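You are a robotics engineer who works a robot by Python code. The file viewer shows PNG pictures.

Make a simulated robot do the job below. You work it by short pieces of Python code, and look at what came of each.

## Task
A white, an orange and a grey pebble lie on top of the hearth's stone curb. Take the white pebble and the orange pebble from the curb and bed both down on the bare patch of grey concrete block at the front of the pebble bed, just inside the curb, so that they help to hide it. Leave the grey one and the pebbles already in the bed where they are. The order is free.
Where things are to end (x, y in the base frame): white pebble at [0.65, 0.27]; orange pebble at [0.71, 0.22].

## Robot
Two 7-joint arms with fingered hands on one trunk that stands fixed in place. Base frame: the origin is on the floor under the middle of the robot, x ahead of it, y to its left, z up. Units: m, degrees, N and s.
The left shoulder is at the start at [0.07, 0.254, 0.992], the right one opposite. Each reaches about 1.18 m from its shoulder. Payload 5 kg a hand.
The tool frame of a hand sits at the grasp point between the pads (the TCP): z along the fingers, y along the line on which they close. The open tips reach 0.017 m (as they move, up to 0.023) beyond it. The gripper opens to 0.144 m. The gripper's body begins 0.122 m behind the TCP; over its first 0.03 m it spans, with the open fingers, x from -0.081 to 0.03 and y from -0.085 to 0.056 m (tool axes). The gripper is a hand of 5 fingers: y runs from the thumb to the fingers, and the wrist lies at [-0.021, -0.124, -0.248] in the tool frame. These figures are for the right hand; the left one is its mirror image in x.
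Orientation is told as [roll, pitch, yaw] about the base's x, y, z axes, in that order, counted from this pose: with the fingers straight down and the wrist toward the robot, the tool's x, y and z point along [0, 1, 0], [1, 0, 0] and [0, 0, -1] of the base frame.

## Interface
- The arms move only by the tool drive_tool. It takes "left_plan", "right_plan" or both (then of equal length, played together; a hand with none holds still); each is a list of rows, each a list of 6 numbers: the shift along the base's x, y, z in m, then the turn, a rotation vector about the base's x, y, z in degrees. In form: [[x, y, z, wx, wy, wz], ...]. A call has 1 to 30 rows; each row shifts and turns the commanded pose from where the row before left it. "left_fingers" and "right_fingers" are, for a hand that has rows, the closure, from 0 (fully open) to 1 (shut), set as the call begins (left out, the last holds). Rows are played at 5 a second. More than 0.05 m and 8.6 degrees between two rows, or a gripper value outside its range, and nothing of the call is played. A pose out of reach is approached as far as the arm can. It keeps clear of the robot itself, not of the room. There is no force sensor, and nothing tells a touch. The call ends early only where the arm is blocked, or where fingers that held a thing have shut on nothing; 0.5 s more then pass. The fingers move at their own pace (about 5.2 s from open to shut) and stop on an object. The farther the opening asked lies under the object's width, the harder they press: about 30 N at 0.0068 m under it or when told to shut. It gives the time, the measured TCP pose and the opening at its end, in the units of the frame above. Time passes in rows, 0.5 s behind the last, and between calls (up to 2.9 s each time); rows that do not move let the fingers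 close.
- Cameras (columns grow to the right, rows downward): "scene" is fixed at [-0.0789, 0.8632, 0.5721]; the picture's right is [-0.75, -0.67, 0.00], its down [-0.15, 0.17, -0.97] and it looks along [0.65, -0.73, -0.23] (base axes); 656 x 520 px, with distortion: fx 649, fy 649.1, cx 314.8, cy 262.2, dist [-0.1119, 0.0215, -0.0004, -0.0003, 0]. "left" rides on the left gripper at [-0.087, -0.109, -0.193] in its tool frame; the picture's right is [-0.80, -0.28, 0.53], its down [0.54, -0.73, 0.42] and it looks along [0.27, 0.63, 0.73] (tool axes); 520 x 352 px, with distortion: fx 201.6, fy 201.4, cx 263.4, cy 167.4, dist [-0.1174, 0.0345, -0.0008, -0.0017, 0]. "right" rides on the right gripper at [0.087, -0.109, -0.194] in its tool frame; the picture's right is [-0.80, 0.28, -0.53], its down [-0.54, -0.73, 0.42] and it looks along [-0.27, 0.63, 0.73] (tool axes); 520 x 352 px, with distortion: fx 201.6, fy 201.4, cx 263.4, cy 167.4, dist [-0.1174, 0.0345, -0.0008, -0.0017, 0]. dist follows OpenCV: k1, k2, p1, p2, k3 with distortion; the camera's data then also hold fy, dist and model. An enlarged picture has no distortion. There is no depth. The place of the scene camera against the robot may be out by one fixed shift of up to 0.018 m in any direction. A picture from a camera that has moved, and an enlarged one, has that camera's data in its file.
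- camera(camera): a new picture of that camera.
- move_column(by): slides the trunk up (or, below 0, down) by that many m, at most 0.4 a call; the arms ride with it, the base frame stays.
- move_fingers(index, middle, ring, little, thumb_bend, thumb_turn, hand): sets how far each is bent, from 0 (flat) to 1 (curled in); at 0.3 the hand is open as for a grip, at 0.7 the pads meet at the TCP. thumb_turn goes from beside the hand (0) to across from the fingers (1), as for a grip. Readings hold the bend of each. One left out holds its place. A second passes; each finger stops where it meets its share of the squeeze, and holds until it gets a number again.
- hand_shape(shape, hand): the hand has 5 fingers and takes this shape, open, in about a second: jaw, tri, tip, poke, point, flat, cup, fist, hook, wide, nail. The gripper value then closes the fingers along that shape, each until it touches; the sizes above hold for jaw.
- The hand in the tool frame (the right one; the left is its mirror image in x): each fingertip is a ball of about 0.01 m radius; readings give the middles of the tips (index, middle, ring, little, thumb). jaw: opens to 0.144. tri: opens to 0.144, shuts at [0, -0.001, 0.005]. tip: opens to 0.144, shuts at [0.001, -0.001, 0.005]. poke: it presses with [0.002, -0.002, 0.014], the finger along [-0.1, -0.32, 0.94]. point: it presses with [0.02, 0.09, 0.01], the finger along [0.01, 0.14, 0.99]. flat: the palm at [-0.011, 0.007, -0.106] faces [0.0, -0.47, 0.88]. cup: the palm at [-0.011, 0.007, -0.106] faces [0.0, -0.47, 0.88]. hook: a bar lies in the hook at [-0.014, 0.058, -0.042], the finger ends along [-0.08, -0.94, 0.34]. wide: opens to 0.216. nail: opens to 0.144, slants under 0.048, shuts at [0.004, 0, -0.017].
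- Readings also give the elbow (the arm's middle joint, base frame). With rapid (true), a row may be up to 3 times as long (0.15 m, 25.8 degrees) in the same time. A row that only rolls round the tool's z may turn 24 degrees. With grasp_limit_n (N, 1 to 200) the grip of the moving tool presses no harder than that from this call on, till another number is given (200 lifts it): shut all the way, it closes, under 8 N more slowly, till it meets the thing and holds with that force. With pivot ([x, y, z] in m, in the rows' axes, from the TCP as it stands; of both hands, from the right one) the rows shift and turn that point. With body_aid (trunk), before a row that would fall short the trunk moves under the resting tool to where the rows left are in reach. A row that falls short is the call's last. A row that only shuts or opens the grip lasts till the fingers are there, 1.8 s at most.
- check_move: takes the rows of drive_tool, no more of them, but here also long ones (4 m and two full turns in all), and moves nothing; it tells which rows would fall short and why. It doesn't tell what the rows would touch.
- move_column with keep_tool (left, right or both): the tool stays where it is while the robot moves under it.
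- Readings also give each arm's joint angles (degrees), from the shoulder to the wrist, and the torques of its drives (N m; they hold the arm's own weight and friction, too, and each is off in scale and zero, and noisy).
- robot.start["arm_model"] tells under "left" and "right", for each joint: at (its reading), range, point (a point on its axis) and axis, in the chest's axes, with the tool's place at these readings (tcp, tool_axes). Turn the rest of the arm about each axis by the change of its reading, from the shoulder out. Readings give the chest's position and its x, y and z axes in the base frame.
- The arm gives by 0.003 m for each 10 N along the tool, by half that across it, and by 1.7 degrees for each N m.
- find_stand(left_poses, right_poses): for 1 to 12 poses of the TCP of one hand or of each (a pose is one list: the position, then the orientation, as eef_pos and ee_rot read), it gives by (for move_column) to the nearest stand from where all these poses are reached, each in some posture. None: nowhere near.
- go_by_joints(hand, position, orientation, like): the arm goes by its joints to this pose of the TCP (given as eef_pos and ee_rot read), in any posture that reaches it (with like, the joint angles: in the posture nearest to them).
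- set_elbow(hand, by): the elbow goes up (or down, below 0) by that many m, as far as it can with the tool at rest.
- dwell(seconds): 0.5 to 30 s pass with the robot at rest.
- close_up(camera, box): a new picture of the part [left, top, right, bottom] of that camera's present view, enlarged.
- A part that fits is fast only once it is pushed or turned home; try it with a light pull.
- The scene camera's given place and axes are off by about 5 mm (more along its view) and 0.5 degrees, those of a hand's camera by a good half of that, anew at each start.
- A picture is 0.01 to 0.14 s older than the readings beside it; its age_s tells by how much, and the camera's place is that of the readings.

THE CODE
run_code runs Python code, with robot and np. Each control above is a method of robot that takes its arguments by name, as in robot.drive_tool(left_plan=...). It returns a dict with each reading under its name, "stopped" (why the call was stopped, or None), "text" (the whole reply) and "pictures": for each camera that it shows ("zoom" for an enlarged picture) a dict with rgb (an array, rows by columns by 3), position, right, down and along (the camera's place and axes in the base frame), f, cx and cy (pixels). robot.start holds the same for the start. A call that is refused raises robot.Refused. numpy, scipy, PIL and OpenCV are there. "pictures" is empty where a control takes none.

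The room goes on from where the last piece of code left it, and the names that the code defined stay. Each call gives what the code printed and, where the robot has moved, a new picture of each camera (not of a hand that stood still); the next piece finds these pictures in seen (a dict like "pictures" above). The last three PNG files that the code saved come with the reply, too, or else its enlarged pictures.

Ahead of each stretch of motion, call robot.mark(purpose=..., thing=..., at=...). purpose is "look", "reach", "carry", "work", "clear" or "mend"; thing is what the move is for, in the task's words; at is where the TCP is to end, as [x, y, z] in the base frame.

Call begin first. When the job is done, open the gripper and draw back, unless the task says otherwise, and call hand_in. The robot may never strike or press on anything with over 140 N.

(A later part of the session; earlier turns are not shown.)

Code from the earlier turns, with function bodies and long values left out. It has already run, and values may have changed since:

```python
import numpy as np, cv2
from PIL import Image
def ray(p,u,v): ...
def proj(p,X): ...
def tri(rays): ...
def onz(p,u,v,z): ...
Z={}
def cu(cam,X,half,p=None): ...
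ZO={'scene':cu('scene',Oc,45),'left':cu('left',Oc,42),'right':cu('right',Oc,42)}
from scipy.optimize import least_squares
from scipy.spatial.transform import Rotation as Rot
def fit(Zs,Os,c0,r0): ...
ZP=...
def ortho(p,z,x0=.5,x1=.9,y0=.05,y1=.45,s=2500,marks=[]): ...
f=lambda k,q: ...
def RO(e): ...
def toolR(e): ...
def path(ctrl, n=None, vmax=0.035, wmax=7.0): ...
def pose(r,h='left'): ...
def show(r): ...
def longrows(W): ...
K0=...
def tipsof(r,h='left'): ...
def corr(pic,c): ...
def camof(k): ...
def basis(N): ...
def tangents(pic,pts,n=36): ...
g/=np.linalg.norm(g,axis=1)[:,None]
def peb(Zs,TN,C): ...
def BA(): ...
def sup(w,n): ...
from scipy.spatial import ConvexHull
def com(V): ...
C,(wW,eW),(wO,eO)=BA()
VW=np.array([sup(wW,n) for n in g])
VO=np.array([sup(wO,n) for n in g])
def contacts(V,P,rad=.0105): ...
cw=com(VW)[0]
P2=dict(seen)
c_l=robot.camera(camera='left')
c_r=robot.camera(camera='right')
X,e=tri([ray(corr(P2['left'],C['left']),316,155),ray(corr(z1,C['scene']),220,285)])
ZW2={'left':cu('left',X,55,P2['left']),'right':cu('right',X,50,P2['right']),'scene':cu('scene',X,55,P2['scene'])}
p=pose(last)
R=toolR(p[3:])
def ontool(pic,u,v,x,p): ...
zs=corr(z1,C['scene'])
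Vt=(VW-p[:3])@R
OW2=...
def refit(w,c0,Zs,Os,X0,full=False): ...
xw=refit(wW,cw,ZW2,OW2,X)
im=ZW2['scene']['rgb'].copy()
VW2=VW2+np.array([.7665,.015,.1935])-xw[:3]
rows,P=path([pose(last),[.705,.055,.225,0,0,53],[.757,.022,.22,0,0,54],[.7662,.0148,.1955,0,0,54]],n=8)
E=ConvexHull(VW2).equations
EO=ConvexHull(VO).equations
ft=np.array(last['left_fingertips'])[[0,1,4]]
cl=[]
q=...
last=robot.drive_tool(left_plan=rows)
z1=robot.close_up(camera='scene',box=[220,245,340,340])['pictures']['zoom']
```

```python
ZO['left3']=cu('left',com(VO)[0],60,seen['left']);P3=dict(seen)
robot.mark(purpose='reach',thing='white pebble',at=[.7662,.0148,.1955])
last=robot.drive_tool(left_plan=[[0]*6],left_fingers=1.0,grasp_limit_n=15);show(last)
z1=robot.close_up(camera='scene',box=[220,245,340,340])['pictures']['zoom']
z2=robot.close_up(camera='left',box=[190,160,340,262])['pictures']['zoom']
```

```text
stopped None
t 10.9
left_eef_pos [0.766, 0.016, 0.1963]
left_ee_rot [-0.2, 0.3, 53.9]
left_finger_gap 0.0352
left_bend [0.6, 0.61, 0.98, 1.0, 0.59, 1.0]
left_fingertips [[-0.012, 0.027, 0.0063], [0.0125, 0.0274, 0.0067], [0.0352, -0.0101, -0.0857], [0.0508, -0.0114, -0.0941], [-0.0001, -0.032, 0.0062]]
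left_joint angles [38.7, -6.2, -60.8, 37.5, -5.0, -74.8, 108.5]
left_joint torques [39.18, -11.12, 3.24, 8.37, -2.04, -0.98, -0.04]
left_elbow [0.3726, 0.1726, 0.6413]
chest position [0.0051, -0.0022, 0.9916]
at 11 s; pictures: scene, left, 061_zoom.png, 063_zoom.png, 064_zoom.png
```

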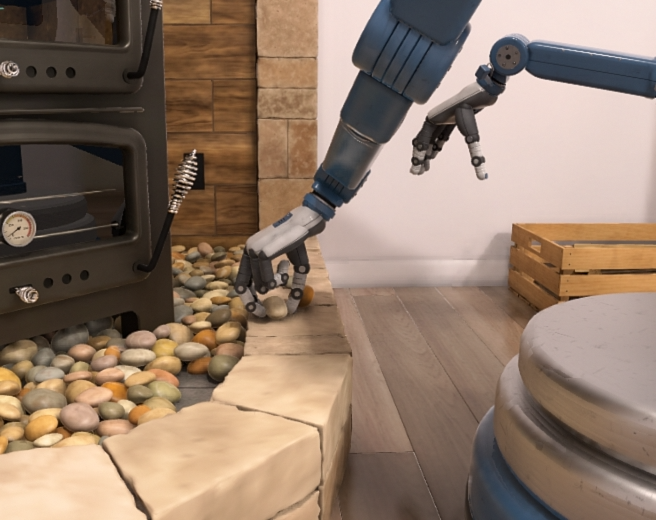

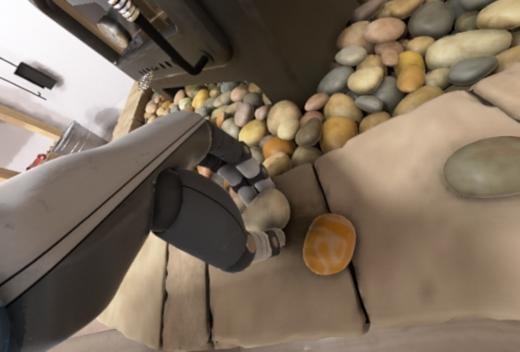

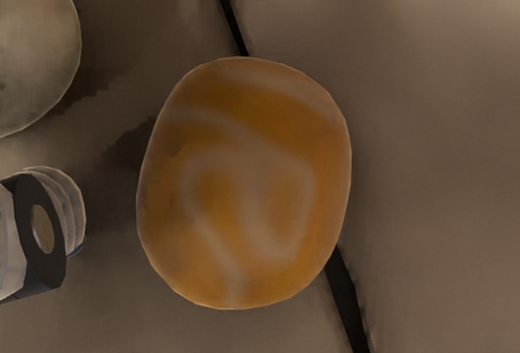

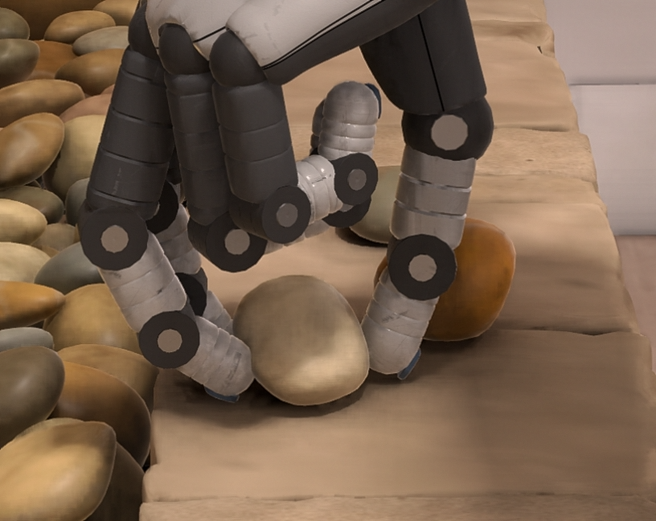

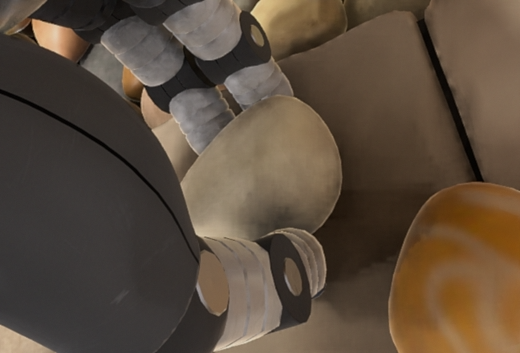

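```python
pg=pose(last);zs=corr(z1,C['scene']);zgW=z2
for n,u,v,x in [('ringPIP',237,241,.048),('litPIP',287,215,.066),('litDIP',357,179,.063),('midMCP',145,35,.014),('midPIP',114,239,.024),('midDIP',169,341,.023),('midtip',226,368,.012),('thMCP',450,131,.012),('thIP',423,268,.012),('thtip',390,345,0)]:
    print(n,ontool(zs,u,v,x,pg))
cl_=lambda pic:corr(pic,C['left']);cs_=lambda pic:corr(pic,C['scene']);cr_=lambda pic:corr(pic,C['right'])
# block height from the joint line
def plane(pic,a,b):
    o,d1=ray(pic,*a);_,d2=ray(pic,*b);n=np.cross(d1,d2);n/=np.linalg.norm(n);return n,n@o
for nm,pl in [('scene',plane(cs_(ZP['scene']),(248,273),(432,269))),('right',plane(cr_(Z['r']),(56,85),(57,175)))]:
    for q in [(222,90.5),(329,100.5)]:
        o,d=ray(cl_(ZP['left']),*q);print(nm,o+d*(pl[1]-pl[0]@o)/(pl[0]@d))
pl=plane(cs_(ZP['scene']),(248,273),(432,269))
for q in [(56,85),(57,175)]:
    o,d=ray(cr_(Z['r']),*q);print('s-r',o+d*(pl[1]-pl[0]@o)/(pl[0]@d))
print('curb corner1',tri([ray(cl_(ZP['left']),324,112),ray(cs_(ZP['scene']),570,115)]))
print('curb corner2',tri([ray(cl_(ZP['left']),215,303),ray(cs_(ZP['scene']),408,333)]))
for k,n in [('l_patchA','a'),('l_patchB','b'),('r_patch','c')]:
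    Image.fromarray(cv2.resize(K0[k]['rgb'],None,fx=2,fy=2,interpolation=cv2.INTER_CUBIC)).save(n+'.png')
```

```text
ringPIP [ 0.048   0.0272 -0.0482]
litPIP [ 0.066   0.013  -0.0612]
litDIP [ 0.063  -0.0108 -0.0714]
midMCP [ 0.014   0.0526 -0.1119]
midPIP [ 0.024   0.0655 -0.0444]
midDIP [ 0.023   0.0476 -0.0071]
midtip [0.012  0.0269 0.0073]
thMCP [ 0.012  -0.052  -0.0731]
thIP [ 0.012  -0.0424 -0.0245]
thtip [ 0.     -0.0327  0.0065]
scene [0.7665 0.2473 0.1021]
scene [0.7009 0.18   0.1021]
right [0.7648 0.2473 0.1047]
right [0.6979 0.1807 0.1078]
s-r [0.7638 0.2469 0.1029]
s-r [0.7059 0.19   0.1037]
curb corner1 (array([0.6569, 0.1965, 0.1742]), [np.float64(0.00015286545959930056), np.float64(0.00015286545959958777)])
curb corner2 (array([0.5766, 0.3297, 0.1696]), [np.float64(0.00024135770011571788), np.float64(0.00024135770011572672)])
at 11 s; pictures: a.png, b.png, c.png
```

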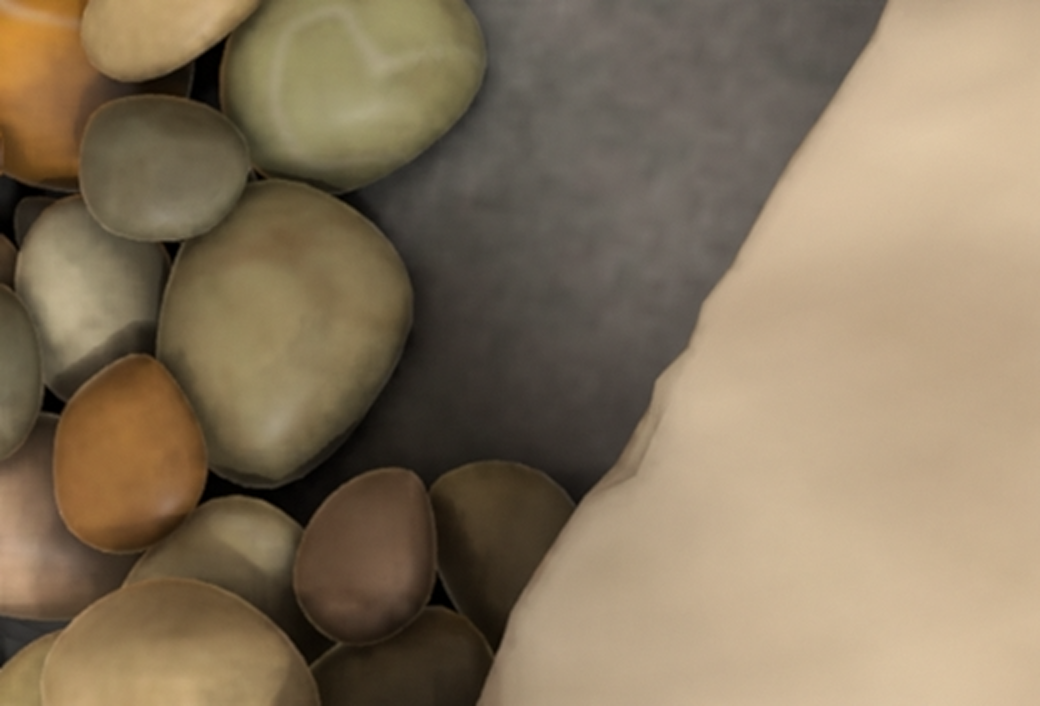

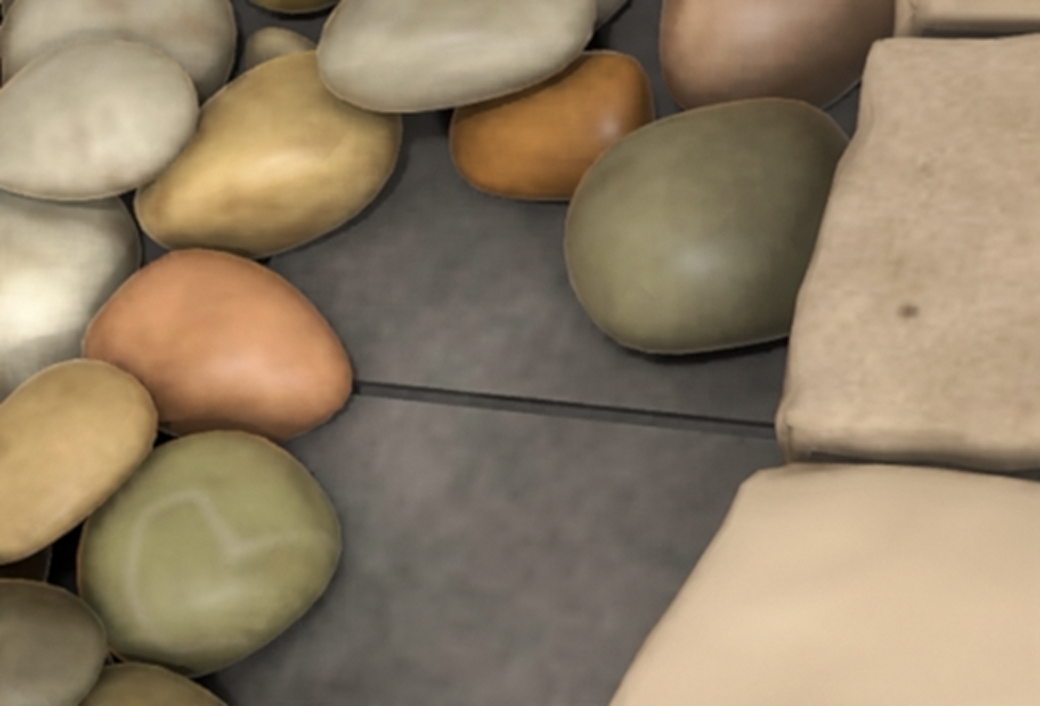

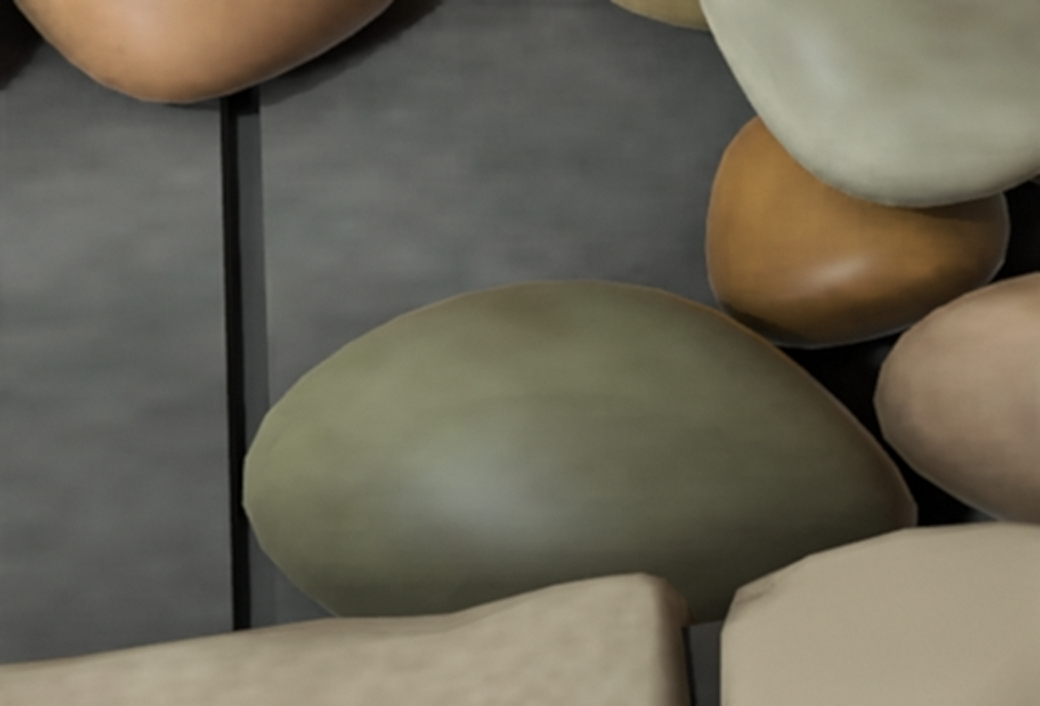

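```python
A_=cl_(K0['l_patchA']);B_=cl_(K0['l_patchB']);S_=cs_(ZP['scene']);R_=cr_(K0['r_patch']);ZB=.1025
h2=lambda L:[(u/2,v/2) for u,v in L]
edge=[onz(A_,*q,.174) for q in h2([(478,704),(512,612),(585,497),(625,450),(657,382),(703,303),(790,163),(878,25)])]+[onz(B_,*q,.174) for q in h2([(745,480),(778,425),(800,290),(850,140),(872,45)])]
edge=np.array([[.578,.48,.174],[.577,.35,.174]]+edge+[[.85,0,.174]]);print(edge[:,:2])
def ell(views,z0,rz,tight=False):
    D=[(p['position'],np.array([ray(p,*q)[1] for q in Q])) for p,Q in views]
    c0=np.mean([onz(views[0][0],*q,z0) for q in views[0][1]],0)
    def res(x):
        c=x[:3];r=x[3:6];R=Rot.from_rotvec(x[6:9]).as_matrix();out=[]
        for o,d in D:
            oo=(R.T@(o-c))/r;dd=(d@R)/r;dd/=np.linalg.norm(dd,axis=1)[:,None]
            out+=list((np.linalg.norm(np.cross(oo,dd),axis=1)-1)*r.mean())
        return np.r_[out,(c[2]-z0)*.2,(r[2]-rz)*.3,x[6:8]*.004,(r[0]-r[1])*.03]
    x=min((least_squares(res,np.r_[c0,.028,.022,rz,0,0,a],x_scale=[.01]*6+[1]*3) for a in (0,1.)),key=lambda s:s.cost).x
    return (g[:400]*x[3:6])@Rot.from_rotvec(x[6:]).as_matrix().T+x[:3],x
bed={}
for n,v,z0,rz in [
 ('olive',[(A_,h2([(160,330),(185,245),(260,182),(330,195),(385,240),(412,300),(395,370),(345,440),(275,487),(210,468)])),(S_,[(70,352),(100,325),(150,318),(195,333),(228,365),(238,392)])],.122,.019),
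 ('green',[(B_,h2([(78,565),(110,495),(165,445),(230,430),(290,455),(335,510),(338,565),(290,625),(200,675),(120,652)])),(S_,[(92,266),(125,240),(180,240),(225,260),(258,295),(257,328),(225,350)])],.122,.019),
 ('salmon',[(B_,h2([(85,345),(115,290),(185,250),(260,265),(320,315),(353,375),(335,412),(285,438)])),(S_,[(92,188),(130,177),(185,189),(230,215),(252,250),(243,270)]),(R_,h2([(0,15),(80,75),(170,102),(270,78),(385,5)]))],.12,.018),
 ('dgreen',[(B_,h2([(565,240),(585,175),(650,122),(760,97),(820,110),(790,335),(680,353),(610,335)])),(S_,[(395,175),(410,130),(450,106),(500,106),(550,125),(410,215),(460,239)]),(R_,h2([(243,490),(290,390),(420,310),(580,280),(720,310),(850,415),(915,510),(330,612)]))],.126,.024),
 ('dark',[(A_,h2([(430,490),(460,466),(505,460),(550,478),(577,505),(440,575),(470,620)]))],.118,.015),
 ('brown',[(A_,h2([(295,580),(310,520),(355,478),(405,468),(430,495),(437,570),(410,620),(355,644),(315,625)]))],.14,.013),
 ('yel',[(B_,h2([(135,205),(200,105),(260,62),(310,50),(400,125),(380,190),(320,235),(260,257),(170,248)])),(S_,[(75,185),(110,145),(170,116),(230,116),(262,145),(255,185),(230,210)])],.122,.019),
 ('or',[(B_,h2([(450,140),(465,180),(520,199),(570,198),(600,50),(640,65),(653,110)])),(S_,[(292,185),(310,145),(360,122),(410,118),(320,206),(390,203)]),(R_,h2([(705,240),(730,140),(720,305),(810,346),(900,330),(1005,240)]))],.117,.015),
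 ('grey',[(B_,h2([(318,55),(340,95),(410,112),(500,95),(570,62),(598,15),(335,5)])),(S_,[(224,90),(250,57),(310,43),(370,55),(400,85),(375,118),(310,138),(245,125)])],.145,.015),
 ('dgrey',[(A_,h2([(80,165),(100,110),(165,95),(225,115),(250,165),(225,218),(160,241),(100,222)])),(S_,[(0,272),(50,259),(100,278),(122,303),(100,328),(50,350),(0,345)])],.148,.013),
 ('tan',[(B_,h2([(0,410),(50,368),(105,361),(145,385),(157,425),(130,475),(70,530),(10,560)])),(S_,[(0,222),(40,197),(95,190),(130,208),(130,235),(70,259)])],.148,.013),
 ('or2',[(A_,h2([(55,450),(75,392),(135,353),(180,380),(207,450),(190,510),(125,553),(70,525)])),(S_,[(0,405),(25,372),(70,359),(108,380),(5,450),(35,466)])],.148,.014),
 ('big',[(cl_(ZP['left']),h2([(208,580),(230,540),(275,526),(325,548),(352,595),(340,640),(290,669),(230,640)])),(S_,[(40,460),(60,415),(110,385),(170,373),(215,383),(236,398)])],.15,.018)]:
    V,x=ell(v,z0,rz);bed[n]=V;print(n,x[:6],'top',V[:,2].max().round(3))
EQ={n:ConvexHull(V).equations for n,V in bed.items()}
poly=np.vstack([edge[:,:2],[[.6,-.2],[.3,.2],[.4,.48]]])
def dcurb(X):
    d=np.array([-cv2.pointPolygonTest((poly*1000).astype('f4'),(float(x[0]*1000),float(x[1]*1000)),True)/1000 for x in X]);dz=X[:,2]-.179
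    return np.where((d>0)&(dz>0),np.hypot(d,dz),np.maximum(d,dz))
def hand(yf,yt):
    # capsules for fingertip centre at +yf, thumb at -yt
    a=(yf-.027)/(.0465-.027);b=(yt-.032)/(.047-.032);L=lambda p,q,t:np.array(p)+(np.array(q)-p)*t
    ch={'mid':([[.012,.053,-.112],L([.012,.066,-.044],[.012,.078,-.05],a),L([.012,.048,-.007],[.012,.065,-.011],a),[.0125,yf,.0067]],[.013,.014,.013,.0105]),
        'idx':([[-.012,.05,-.11],L([-.012,.06,-.046],[-.012,.072,-.05],a),L([-.012,.046,-.009],[-.012,.063,-.012],a),[-.012,yf,.0063]],[.013,.014,.013,.0105]),
        'th':([[-.005,-.04,-.135],L([0,-.052,-.073],[0,-.059,-.076],b),L([0,-.042,-.025],[0,-.056,-.027],b),[0,-yt,.006]],[.02,.016,.015,.0115]),
        'ring':([[.036,.037,-.11],[.036,.03,-.048],[.036,0,-.058]],[.012,.014,.012]),'lit':([[.058,.022,-.11],[.056,.015,-.061],[.053,-.01,-.069]],[.012,.013,.012])}
    out={}
    for k,(P,r) in ch.items():
        P=np.array(P);t=np.linspace(0,len(P)-1,(len(P)-1)*5+1);i=np.arange(len(P))
        out[k]=(np.stack([np.interp(t,i,P[:,j]) for j in range(3)],1),np.interp(t,i,r))
    return out
def clear(P,Vt,H,EQ,n=5):
    R=toolR(P[3:]);parts=dict(H)
    if Vt is not None: parts['peb']=(Vt[::6],np.zeros(len(Vt[::6])))
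    o=[]
    for k,(Q,r) in parts.items():
        X=P[:3]+Q@R.T;o.append(((dcurb(X)-r).min(),k,'curb'))
        if k!='peb':o.append(((X[:,2]-r-ZB).min()+.02,k,'floor+20'))
        for m,e in EQ.items():o.append((((X@e[:,:3].T+e[:,3]).max(1)-r).min(),k,m))
    o.sort();return [(round(float(a)*1000),b,c) for a,b,c in o[:n]]
VtW=(VW2-pg[:3])@toolR(pg[3:])+[0,-.001,0];print('com in tool',com(VtW)[0])
H=hand(.038,.039)
for xy in [(.657,.272),(.661,.272),(.663,.268),(.665,.272)]:
    for yaw in [-45,-55,-65,-75]:
        print(xy,yaw,clear(np.r_[xy,.1255,0,0,yaw],VtW,H,EQ))
```

```text
[[0.578  0.48  ]
 [0.577  0.35  ]
 [0.5795 0.3262]
 [0.5909 0.3132]
 [0.6027 0.292 ]
 [0.6067 0.2817]
 [0.6147 0.2707]
 [0.6233 0.2564]
 [0.6383 0.2302]
 [0.6529 0.2037]
 [0.6565 0.1984]
 [0.6627 0.188 ]
 [0.6845 0.1698]
 [0.7066 0.1454]
 [0.7222 0.1307]
 [0.85   0.    ]]
olive [0.6919 0.3389 0.118  0.0353 0.0272 0.0165] top 0.135
green [0.74   0.2955 0.1179 0.0275 0.0322 0.0161] top 0.136
salmon [0.7887 0.2697 0.1164 0.0337 0.0227 0.0158] top 0.133
dgreen [0.7371 0.1651 0.1228 0.0339 0.0289 0.0236] top 0.147
dark [0.6202 0.316  0.118  0.0227 0.0159 0.0149] top 0.133
brown [0.6268 0.339  0.14   0.0133 0.0183 0.0128] top 0.153
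yel [0.8301 0.2327 0.115  0.0239 0.0356 0.0192] top 0.135
or [0.7907 0.1769 0.1142 0.0266 0.0186 0.0147] top 0.13
grey [0.8134 0.1823 0.1378 0.0323 0.0197 0.0164] top 0.154
dgrey [0.7356 0.3438 0.133  0.0216 0.0176 0.0125] top 0.145
tan [0.7723 0.3126 0.1388 0.0283 0.0201 0.0086] top 0.148
or2 [0.6776 0.3792 0.1298 0.0172 0.0221 0.0121] top 0.142
big [0.6166 0.3877 0.143  0.0306 0.0263 0.0172] top 0.16
com in tool [-0.001  -0.0015  0.0028]
(0.657, 0.272) -45 [(-9, 'th', 'dark'), (3, 'peb', 'curb'), (4, 'th', 'brown'), (8, 'th', 'curb'), (16, 'peb', 'dark')]
(0.657, 0.272) -55 [(-11, 'th', 'dark'), (-2, 'th', 'brown'), (3, 'peb', 'curb'), (16, 'peb', 'dark'), (17, 'th', 'curb')]
(0.657, 0.272) -65 [(-9, 'th', 'dark'), (-5, 'th', 'brown'), (4, 'peb', 'curb'), (5, 'idx', 'curb'), (15, 'peb', 'dark')]
(0.657, 0.272) -75 [(-6, 'idx', 'curb'), (-5, 'th', 'dark'), (-3, 'th', 'brown'), (4, 'peb', 'curb'), (13, 'peb', 'dark')]
(0.661, 0.272) -45 [(-8, 'th', 'dark'), (4, 'th', 'brown'), (7, 'peb', 'curb'), (11, 'th', 'curb'), (15, 'peb', 'olive')]
(0.661, 0.272) -55 [(-8, 'th', 'dark'), (-2, 'th', 'brown'), (7, 'peb', 'curb'), (16, 'peb', 'olive'), (18, 'peb', 'dark')]
(0.661, 0.272) -65 [(-6, 'th', 'dark'), (-3, 'th', 'brown'), (7, 'peb', 'curb'), (9, 'idx', 'curb'), (17, 'peb', 'olive')]
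(0.661, 0.272) -75 [(-2, 'idx', 'curb'), (-2, 'th', 'dark'), (-1, 'th', 'brown'), (7, 'peb', 'curb'), (12, 'th', 'olive')]
(0.663, 0.268) -45 [(-4, 'th', 'dark'), (6, 'peb', 'curb'), (7, 'th', 'brown'), (11, 'th', 'curb'), (17, 'peb', 'olive')]
(0.663, 0.268) -55 [(-4, 'th', 'dark'), (2, 'th', 'brown'), (6, 'peb', 'curb'), (19, 'idx', 'curb'), (19, 'peb', 'olive')]
(0.663, 0.268) -65 [(-3, 'th', 'dark'), (1, 'th', 'brown'), (7, 'peb', 'curb'), (8, 'idx', 'curb'), (19, 'th', 'olive')]
(0.663, 0.268) -75 [(-3, 'idx', 'curb'), (1, 'th', 'dark'), (3, 'th', 'brown'), (7, 'peb', 'curb'), (13, 'th', 'olive')]
(0.665, 0.272) -45 [(-6, 'th', 'dark'), (3, 'th', 'brown'), (10, 'peb', 'curb'), (13, 'peb', 'olive'), (15, 'th', 'curb')]
(0.665, 0.272) -55 [(-6, 'th', 'dark'), (-1, 'th', 'brown'), (10, 'peb', 'curb'), (14, 'peb', 'olive'), (17, 'peb', 'green')]
(0.665, 0.272) -65 [(-3, 'th', 'dark'), (-1, 'th', 'brown'), (11, 'peb', 'curb'), (12, 'idx', 'curb'), (15, 'th', 'olive')]
(0.665, 0.272) -75 [(1, 'idx', 'curb'), (2, 'th', 'dark'), (2, 'th', 'brown'), (9, 'th', 'olive'), (11, 'peb', 'curb')]
at 11 s; pictures: none, as the robot has not moved
```

```python
from scipy.optimize import minimize
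def minclear(P,Vt,H,EQ):
    R=toolR(P[3:]);Q=np.vstack([h[0] for h in H.values()]+[Vt[::10]]);r=np.concatenate([h[1] for h in H.values()]+[np.zeros(len(Vt[::10]))])
    X=P[:3]+Q@R.T;m=X[:,2]<.215;X=X[m];r=r[m]
    return min([(dcurb(X)-r).min()]+[((X@e[:,:3].T+e[:,3]).max(1)-r).min() for e in EQ.values()])
def setpose(cxy,e,Vt,gap=0):
    R=toolR(e);c=R@com(Vt)[0];return np.r_[cxy[0]-c[0],cxy[1]-c[1],ZB+gap-(Vt@R.T)[:,2].min(),e]
H=hand(.036,.037)
for cxy in [(.660,.267),(.662,.264),(.664,.261),(.661,.262)]:
    b=sorted([(minclear(setpose(cxy,[0,pi,ya],VtW),VtW,H,EQ),pi,ya) for pi in (0,6,12) for ya in (-42,-48,-54,-60,-66)])[::-1][:3]
    print(cxy,np.array(b).round(4).tolist(),clear(setpose(cxy,[0,b[0][1],b[0][2]],VtW),VtW,H,EQ))
PW=setpose((.662,.264),[0,5,-60],VtW);print(PW,clear(PW,VtW,H,EQ))
EQ2=dict(EQ);EQ2['white']=ConvexHull(PW[:3]+VtW@toolR(PW[3:]).T).equations
co=com(VO)[0]
for e in ([0,0,0],[0,10,0],[0,15,0],[0,10,-20],[0,10,20],[0,5,40],[0,0,60],[0,5,-40],[0,0,-55]):
    print('grasp',e,robot.find_stand(left_poses=[[*co[:2],co[2]+.003,*e]])['text']);contacts(VO,np.r_[co[:2],co[2]+.003,e])
VtO=(VO-co-[0,0,.003])@toolR([0,10,0])
for cxy in [(.71,.22),(.717,.222)]:
    b=sorted([(minclear(setpose(cxy,[0,pi,ya],VtO),VtO,hand(.040,.042),EQ2),pi,ya) for pi in (0,10,20) for ya in (-10,0,10,20,30,40,50)])[::-1][:4]
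    print(cxy,np.array(b).round(4).tolist(),clear(setpose(cxy,[0,b[0][1],b[0][2]],VtO),VtO,hand(.040,.042),EQ2))
```

```text
(0.66, 0.267) [[0.002, 12.0, -42.0], [0.0015, 12.0, -66.0], [0.0012, 12.0, -60.0]] [(2, 'th', 'dark'), (5, 'peb', 'curb'), (12, 'th', 'curb'), (16, 'idx', 'dgreen'), (17, 'th', 'brown')]
(0.662, 0.264) [[0.0046, 12.0, -60.0], [0.0045, 12.0, -42.0], [0.0042, 6.0, -42.0]] [(5, 'th', 'dark'), (5, 'peb', 'curb'), (7, 'idx', 'curb'), (8, 'mid', 'dgreen'), (15, 'th', 'brown')]
(0.664, 0.261) [[0.0051, 6.0, -60.0], [0.005, 12.0, -54.0], [0.005, 6.0, -54.0]] [(5, 'peb', 'curb'), (7, 'th', 'dark'), (8, 'idx', 'curb'), (11, 'mid', 'dgreen'), (15, 'th', 'brown')]
(0.661, 0.262) [[0.003, 12.0, -60.0], [0.003, 6.0, -60.0], [0.0029, 12.0, -54.0]] [(3, 'peb', 'curb'), (5, 'idx', 'curb'), (5, 'th', 'dark'), (7, 'mid', 'dgreen'), (16, 'th', 'brown')]
[  0.6637   0.263    0.1252   0.       5.     -60.    ] [(3, 'th', 'dark'), (5, 'peb', 'curb'), (9, 'idx', 'curb'), (11, 'th', 'brown'), (15, 'mid', 'dgreen')]
grasp [0, 0, 0] by: 0.0
   index 0.0354 normal(tool) [-0.44  0.88 -0.18]
   middle 0.0364 normal(tool) [ 0.37  0.92 -0.12]
   thumb -0.0372 normal(tool) [-0.16 -0.97  0.19]
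grasp [0, 10, 0] by: None
   index 0.0376 normal(tool) [-0.48  0.87 -0.15]
   middle 0.0382 normal(tool) [ 0.41  0.91 -0.1 ]
   thumb -0.0376 normal(tool) [-0.09 -0.98  0.19]
grasp [0, 15, 0] by: None
   index 0.0388 normal(tool) [-0.48  0.85 -0.22]
   middle 0.0386 normal(tool) [0.48 0.87 0.08]
   thumb -0.0378 normal(tool) [-0.08 -0.98  0.19]
grasp [0, 10, -20] by: None
   index 0.0334 normal(tool) [-0.58  0.81 -0.  ]
   middle 0.039 normal(tool) [ 0.27  0.95 -0.19]
   thumb -0.038 normal(tool) [ 0.15 -0.98  0.09]
grasp [0, 10, 20] by: None
   index 0.0388 normal(tool) [-0.25  0.95 -0.18]
   middle 0.036 normal(tool) [0.48 0.87 0.1 ]
   thumb -0.0364 normal(tool) [-0.12 -0.96  0.24]
grasp [0, 5, 40] by: None
   index 0.037 normal(tool) [-0.23  0.97 -0.07]
   middle 0.033 normal(tool) [0.53 0.84 0.09]
   thumb -0.0352 normal(tool) [-0.09 -0.96  0.26]
grasp [0, 0, 60] by: None
   index 0.035 normal(tool) [-0.11  0.99  0.02]
   middle 0.0304 normal(tool) [0.5  0.87 0.  ]
   thumb -0.0338 normal(tool) [-0.14 -0.97  0.2 ]
grasp [0, 5, -40] by: None
   index 0.0302 normal(tool) [-0.51  0.86 -0.03]
   middle 0.036 normal(tool) [ 0.11  0.98 -0.14]
   thumb -0.035 normal(tool) [ 0.26 -0.96  0.03]
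grasp [0, 0, -55] by: None
   index 0.0292 normal(tool) [-0.44  0.89  0.12]
   middle 0.0328 normal(tool) [ 0.14  0.99 -0.1 ]
   thumb -0.0332 normal(tool) [ 0.15 -0.99  0.03]
(0.71, 0.22) [[0.0026, 10.0, 0.0], [-0.0005, 20.0, 0.0], [-0.0029, 20.0, -10.0], [-0.0035, 10.0, 10.0]] [(3, 'th', 'curb'), (3, 'idx', 'dgreen'), (3, 'mid', 'salmon'), (7, 'th', 'white'), (9, 'peb', 'dgreen')]
(0.717, 0.222) [[0.0017, 0.0, 0.0], [0.0003, 10.0, -10.0], [-0.0002, 10.0, 0.0], [-0.0009, 0.0, -10.0]] [(2, 'th', 'curb'), (4, 'mid', 'salmon'), (6, 'th', 'white'), (6, 'idx', 'dgreen'), (9, 'peb', 'dgreen')]
at 11 s; pictures: scene
```

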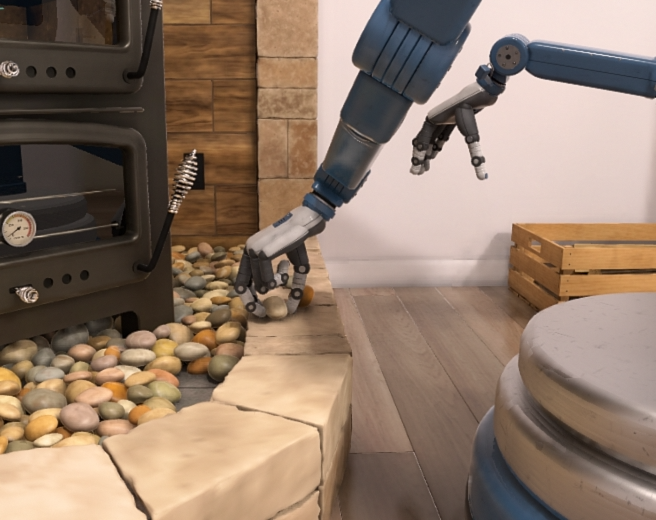

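```python
o,d=ray(cs_(seen['scene']),195,152);print('coil top',[o+d*(y-o[1])/d[1] for y in (.12,.16)])
PW=setpose((.662,.265),[0,7,-57],VtW);print(PW,clear(PW,VtW,H,EQ))
hov=PW+[0,0,.085,0,0,0]
p=pose(last)
rows,P=path([p,p+[0,0,.055,0,0,0],[.69,.14,.255,0,3,0],hov+[0,0,.04,0,0,0],hov],vmax=.02,wmax=6.5);print(len(rows))
t=robot.check_move(left_plan=rows+[[0,0,-.09,0,0,0]])['text'];print(t)
assert t.startswith('every row')
robot.mark(purpose='carry',thing='white pebble',at=PW[:3].round(4).tolist())
last=robot.drive_tool(left_plan=rows);show(last)
z1=robot.close_up(camera='scene',box=[95,285,265,420])['pictures']['zoom']
z2=robot.close_up(camera='left',box=[190,160,340,262])['pictures']['zoom']
z3=robot.close_up(camera='left',box=[180,160,420,322])['pictures']['zoom']
```

```text
coil top [array([0.8605, 0.12  , 0.4868]), array([0.8091, 0.16  , 0.4908])]
[  0.6638   0.264    0.1251   0.       7.     -57.    ] [(3, 'th', 'dark'), (5, 'peb', 'curb'), (11, 'th', 'brown'), (13, 'idx', 'curb'), (14, 'mid', 'dgreen')]
22
every row is in reach
left fingertips at the last pose, as now bent (base frame): [[0.667, 0.234, 0.111], [0.688, 0.248, 0.111], [0.693, 0.283, 0.206], [0.706, 0.291, 0.214], [0.646, 0.291, 0.119]]
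stopped None
t 16.6
left_eef_pos [0.6637, 0.2622, 0.2107]
left_ee_rot [-0.1, 6.8, -56.7]
left_finger_gap 0.0345
left_bend [0.6, 0.61, 1.0, 1.0, 0.59, 1.0]
left_fingertips [[-0.012, 0.027, 0.0063], [0.0133, 0.0274, 0.0065], [0.0351, -0.0065, -0.093], [0.0515, -0.0086, -0.1002], [-0.0008, -0.0327, 0.0062]]
left_joint angles [54.1, 41.6, -102.2, 72.6, 91.9, -20.7, -33.5]
left_joint torques [39.28, 8.53, 13.31, 2.79, 0.36, 1.35, 0.12]
left_elbow [0.3691, 0.5393, 0.7663]
chest position [0.0051, 0.0002, 0.9911]
at 17 s; pictures: scene, left, 078_zoom.png, 079_zoom.png, 080_zoom.png
```

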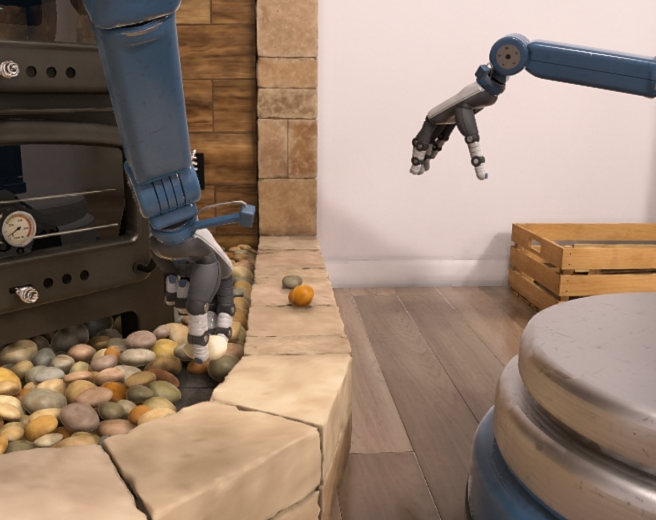

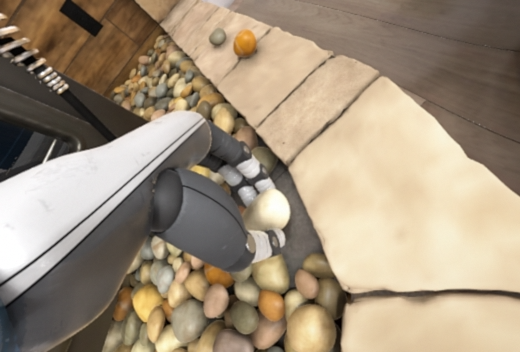

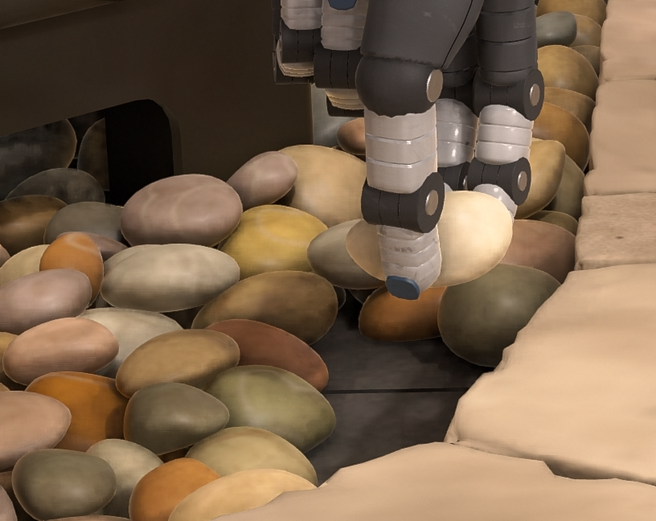

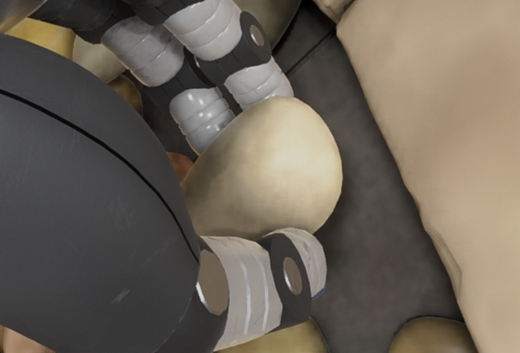

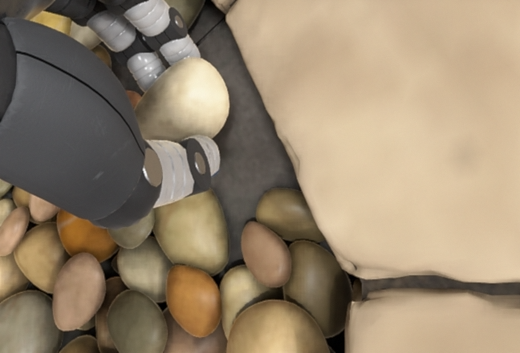

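```python
def overlay(pic,things,name,line=True):
    im=cv2.resize(pic['rgb'],None,fx=2,fy=2,interpolation=cv2.INTER_CUBIC)
    for V in things:
        q=proj(pic,V)*2+.5;cv2.polylines(im,[cv2.convexHull(q.astype('i4'))],True,(255,0,0),1)
    if line: cv2.polylines(im,[(proj(pic,edge[1:-1])*2+.5).astype('i4')],False,(0,0,255),1)
    Image.fromarray(im).save(name)
p=pose(last);Vh=p[:3]+VtW@toolR(p[3:]).T
overlay(cl_(z3),[Vh]+[bed[k] for k in ('dark','brown','olive','big','or2')],'a.png');overlay(cs_(z1),[Vh,bed['olive'],bed['dgreen']],'b.png')
Zhov=z3
print('brown',tri([ray(A_,183,278),ray(cl_(z3),266,254)]))
```

```text
brown (array([0.6232, 0.3389, 0.1494]), [np.float64(0.0012479690879694987), np.float64(0.0012479690879694766)])
at 17 s; pictures: a.png, b.png
```

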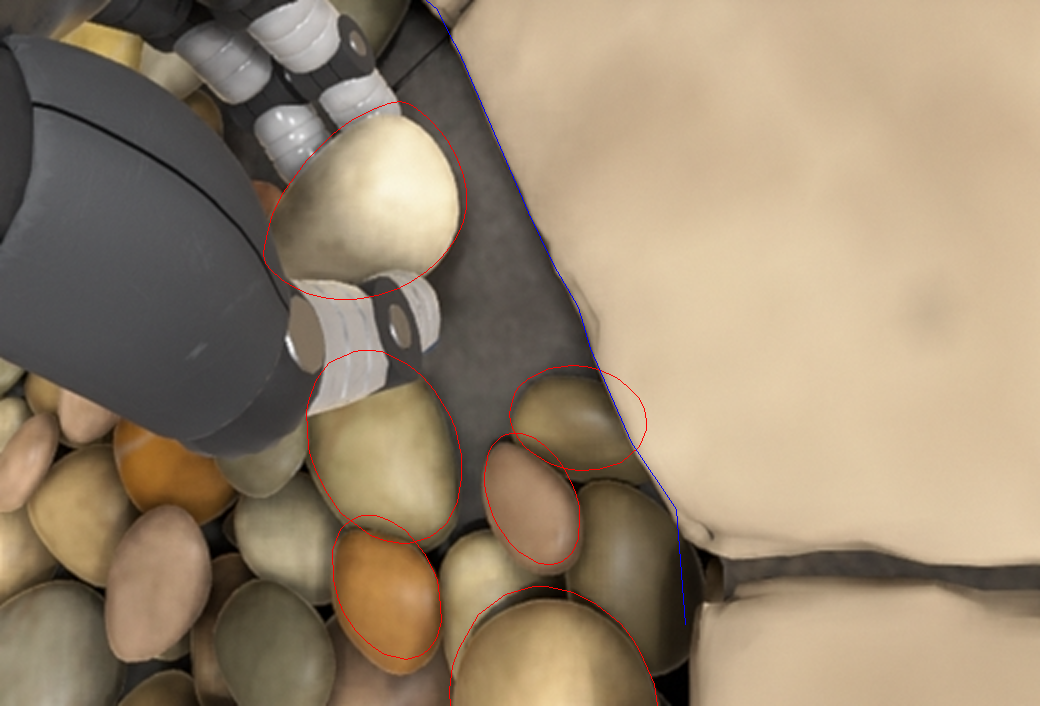

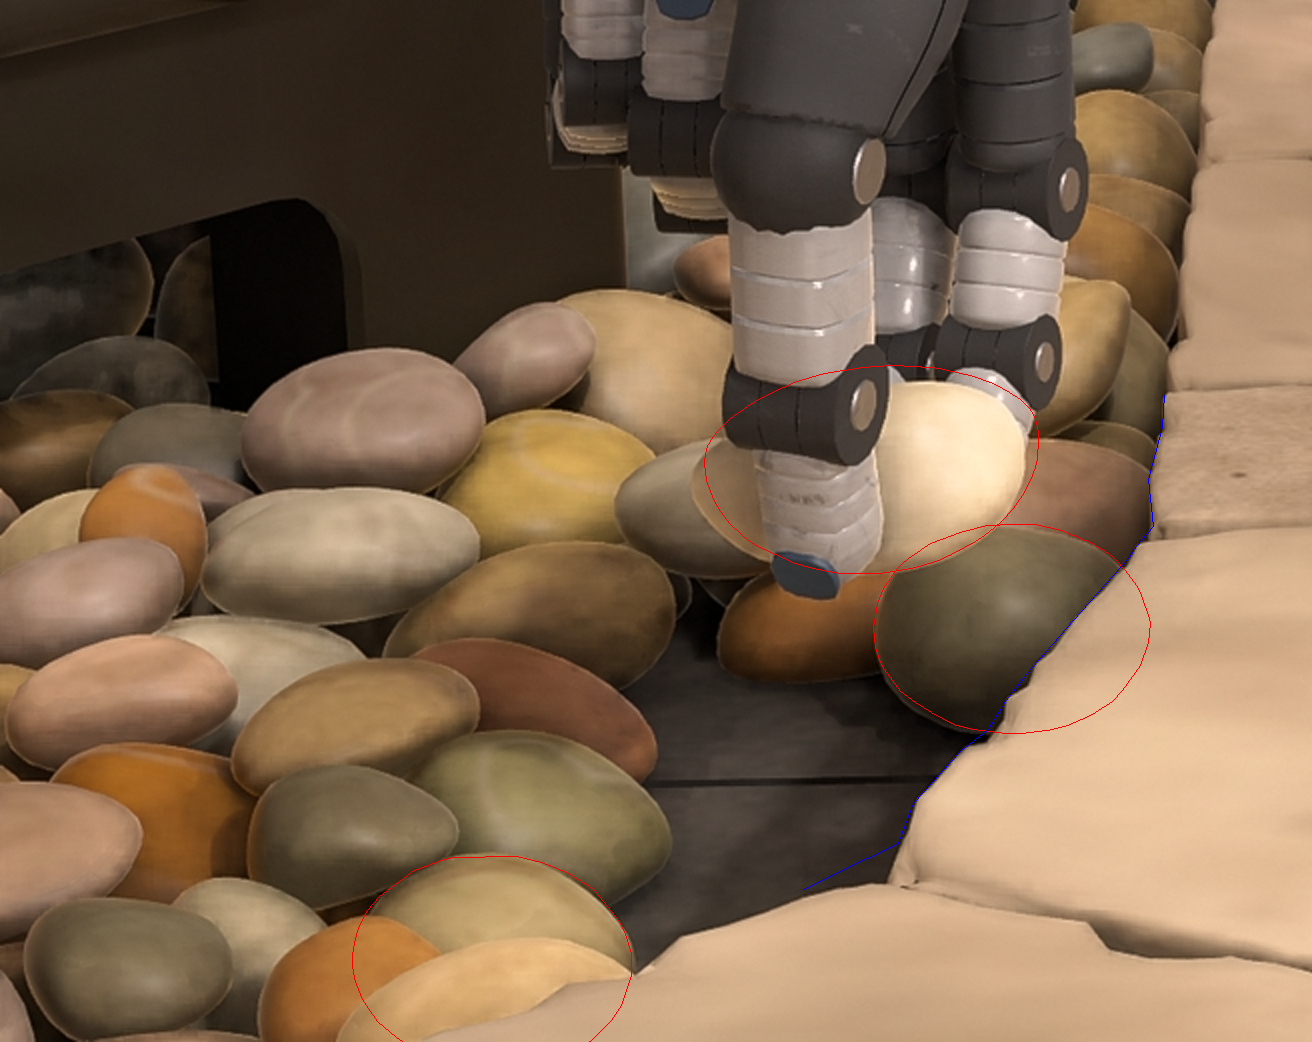

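```python
p=pose(last);tgt=np.r_[.6632,.2645,.1258,0,7,-57]
rows,P=path([p,np.r_[tgt[:2],.195,tgt[3:]],tgt],n=8)
robot.mark(purpose='carry',thing='white pebble',at=tgt[:3].tolist())
last=robot.drive_tool(left_plan=rows);show(last)
z1=robot.close_up(camera='scene',box=[140,320,265,420])['pictures']['zoom']
z2=robot.close_up(camera='left',box=[190,160,340,262])['pictures']['zoom']
z3=robot.close_up(camera='left',box=[180,140,420,302])['pictures']['zoom']
```

```text
stopped None
t 18.6
left_eef_pos [0.6632, 0.2653, 0.1264]
left_ee_rot [0.0, 6.9, -57.0]
left_finger_gap 0.0342
left_bend [0.6, 0.61, 1.0, 1.0, 0.59, 1.0]
left_fingertips [[-0.012, 0.027, 0.0063], [0.0133, 0.0274, 0.0065], [0.0351, -0.0065, -0.093], [0.0515, -0.0086, -0.1002], [-0.0005, -0.0321, 0.0051]]
left_joint angles [44.1, 34.0, -92.7, 56.2, 104.1, -22.1, -55.3]
left_joint torques [36.94, 8.62, 10.14, 2.68, 0.4, 0.93, 0.01]
left_elbow [0.3546, 0.4854, 0.6993]
chest position [0.0049, 0.0001, 0.9913]
at 19 s; pictures: scene, left, 083_zoom.png, 084_zoom.png, 085_zoom.png
```

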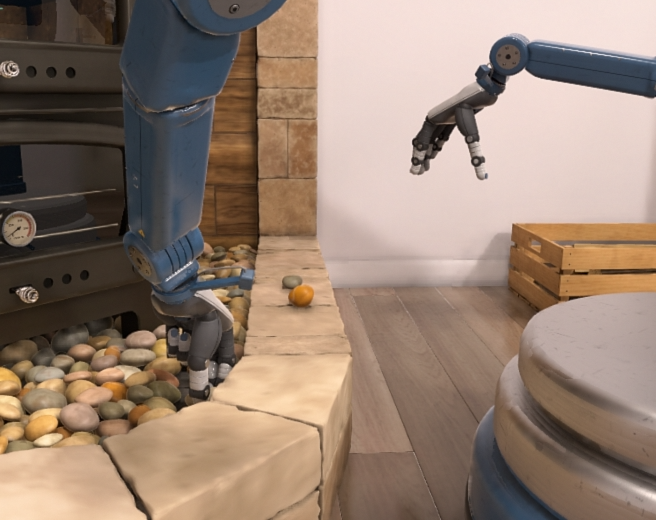

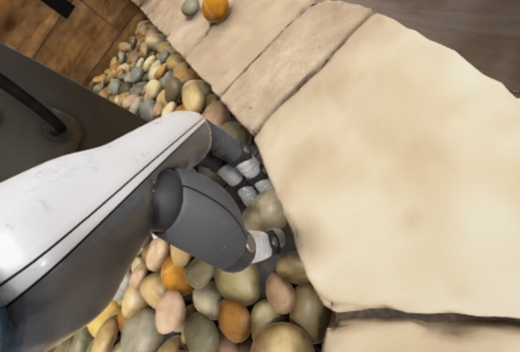

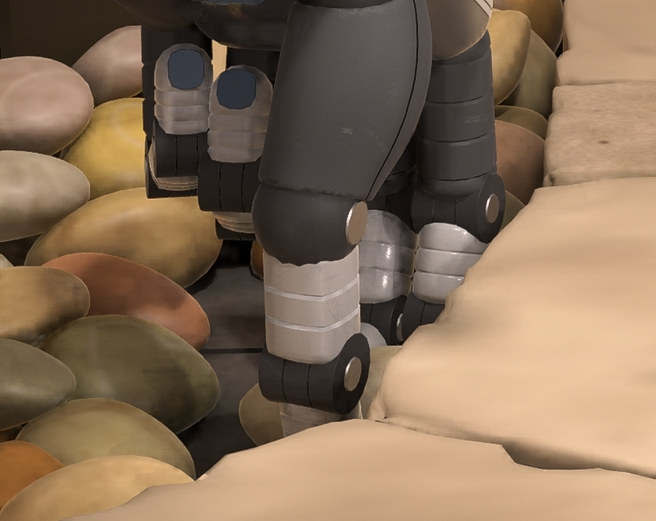

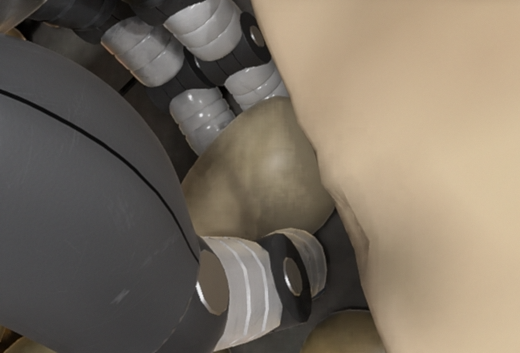

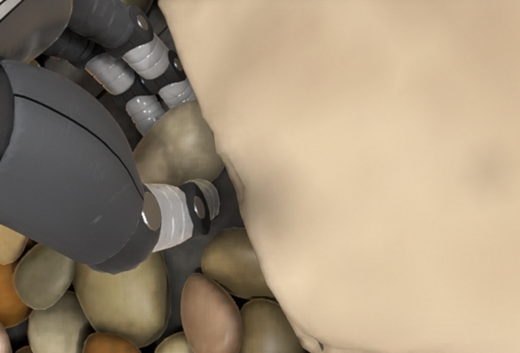

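```python
robot.mark(purpose='clear',thing='white pebble',at=[.663,.265,.125])
last=robot.drive_tool(left_plan=[[0,0,-.001,0,0,0],[0]*6,[0]*6],left_fingers=0.605);show(last)
z1=robot.close_up(camera='scene',box=[140,320,265,420])['pictures']['zoom']
z2=robot.close_up(camera='left',box=[190,160,340,262])['pictures']['zoom']
p=pose(last)
# options for the orange pebble (no motion)
EQ2=dict(EQ);EQ2['white']=ConvexHull(p[:3]+(VtW+[.002,-.001,.001])@toolR(p[3:]).T).equations
for e in ([0,0,0],[0,4,0],[0,0,-10],[0,0,8],[0,-10,-55],[-10,-10,-55],[-10,-5,-55],[-10,-15,-65],[0,-15,-65]):
    print('grasp',e,robot.find_stand(left_poses=[[*co[:2],co[2]+.003,*e]])['text'])
VtO=(VO-co-[0,0,.002])@toolR([0,0,0])
HO=hand(.040,.041)
def f(x):
    P=setpose(x[:2],[x[2],x[3],x[4]],VtO);return -minclear(P,VtO,HO,EQ2)+.15*np.hypot(x[0]-.71,x[1]-.22)+3e-6*(x[2]**2+x[3]**2)
for x0 in ([.712,.222,0,10,0],[.715,.225,0,10,-12]):
    sc=np.array([.005,.005,6,6,6]);s=minimize(lambda u:f(x0+u*sc),np.zeros(5),method='Nelder-Mead',options=dict(maxfev=250,initial_simplex=np.vstack([np.zeros(5),np.eye(5)])))
    x=x0+s.x*sc;print(x,clear(setpose(x[:2],x[2:],VtO),VtO,HO,EQ2,6))
```

```text
stopped None
t 19.7
left_eef_pos [0.6642, 0.2678, 0.1257]
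left_ee_rot [0.1, 6.9, -57.1]
left_finger_gap 0.0521
left_bend [0.56, 0.56, 1.0, 1.0, 0.55, 1.0]
left_fingertips [[-0.0122, 0.0358, 0.0049], [0.0116, 0.0356, 0.005], [0.035, -0.0083, -0.0893], [0.0531, -0.0087, -0.0963], [0.0004, -0.0398, 0.0052]]
left_joint angles [43.9, 34.1, -92.4, 56.2, 104.3, -22.2, -55.7]
left_joint torques [34.92, 7.36, 9.75, 3.6, 0.27, 0.95, 0.1]
left_elbow [0.3534, 0.4885, 0.6948]
chest position [0.0046, 0.0, 0.9913]
grasp [0, 0, 0] by: 0.0
grasp [0, 4, 0] by: 0.0
grasp [0, 0, -10] by: 0.0
grasp [0, 0, 8] by: 0.0
grasp [0, -10, -55] by: None
grasp [-10, -10, -55] by: None
grasp [-10, -5, -55] by: None
grasp [-10, -15, -65] by: None
grasp [0, -15, -65] by: None
[ 0.7163  0.2238  5.2591  2.9123 -4.5125] [(5, 'idx', 'dgreen'), (5, 'mid', 'salmon'), (5, 'th', 'curb'), (7, 'th', 'white'), (9, 'peb', 'dgreen'), (10, 'idx', 'or')]
[ 0.7215  0.2234 -0.558  -4.7819 -5.3595] [(6, 'th', 'curb'), (6, 'mid', 'salmon'), (6, 'idx', 'dgreen'), (7, 'th', 'white'), (8, 'peb', 'dgreen'), (12, 'idx', 'grey')]
at 20 s; pictures: scene, left, 088_zoom.png, 089_zoom.png
```

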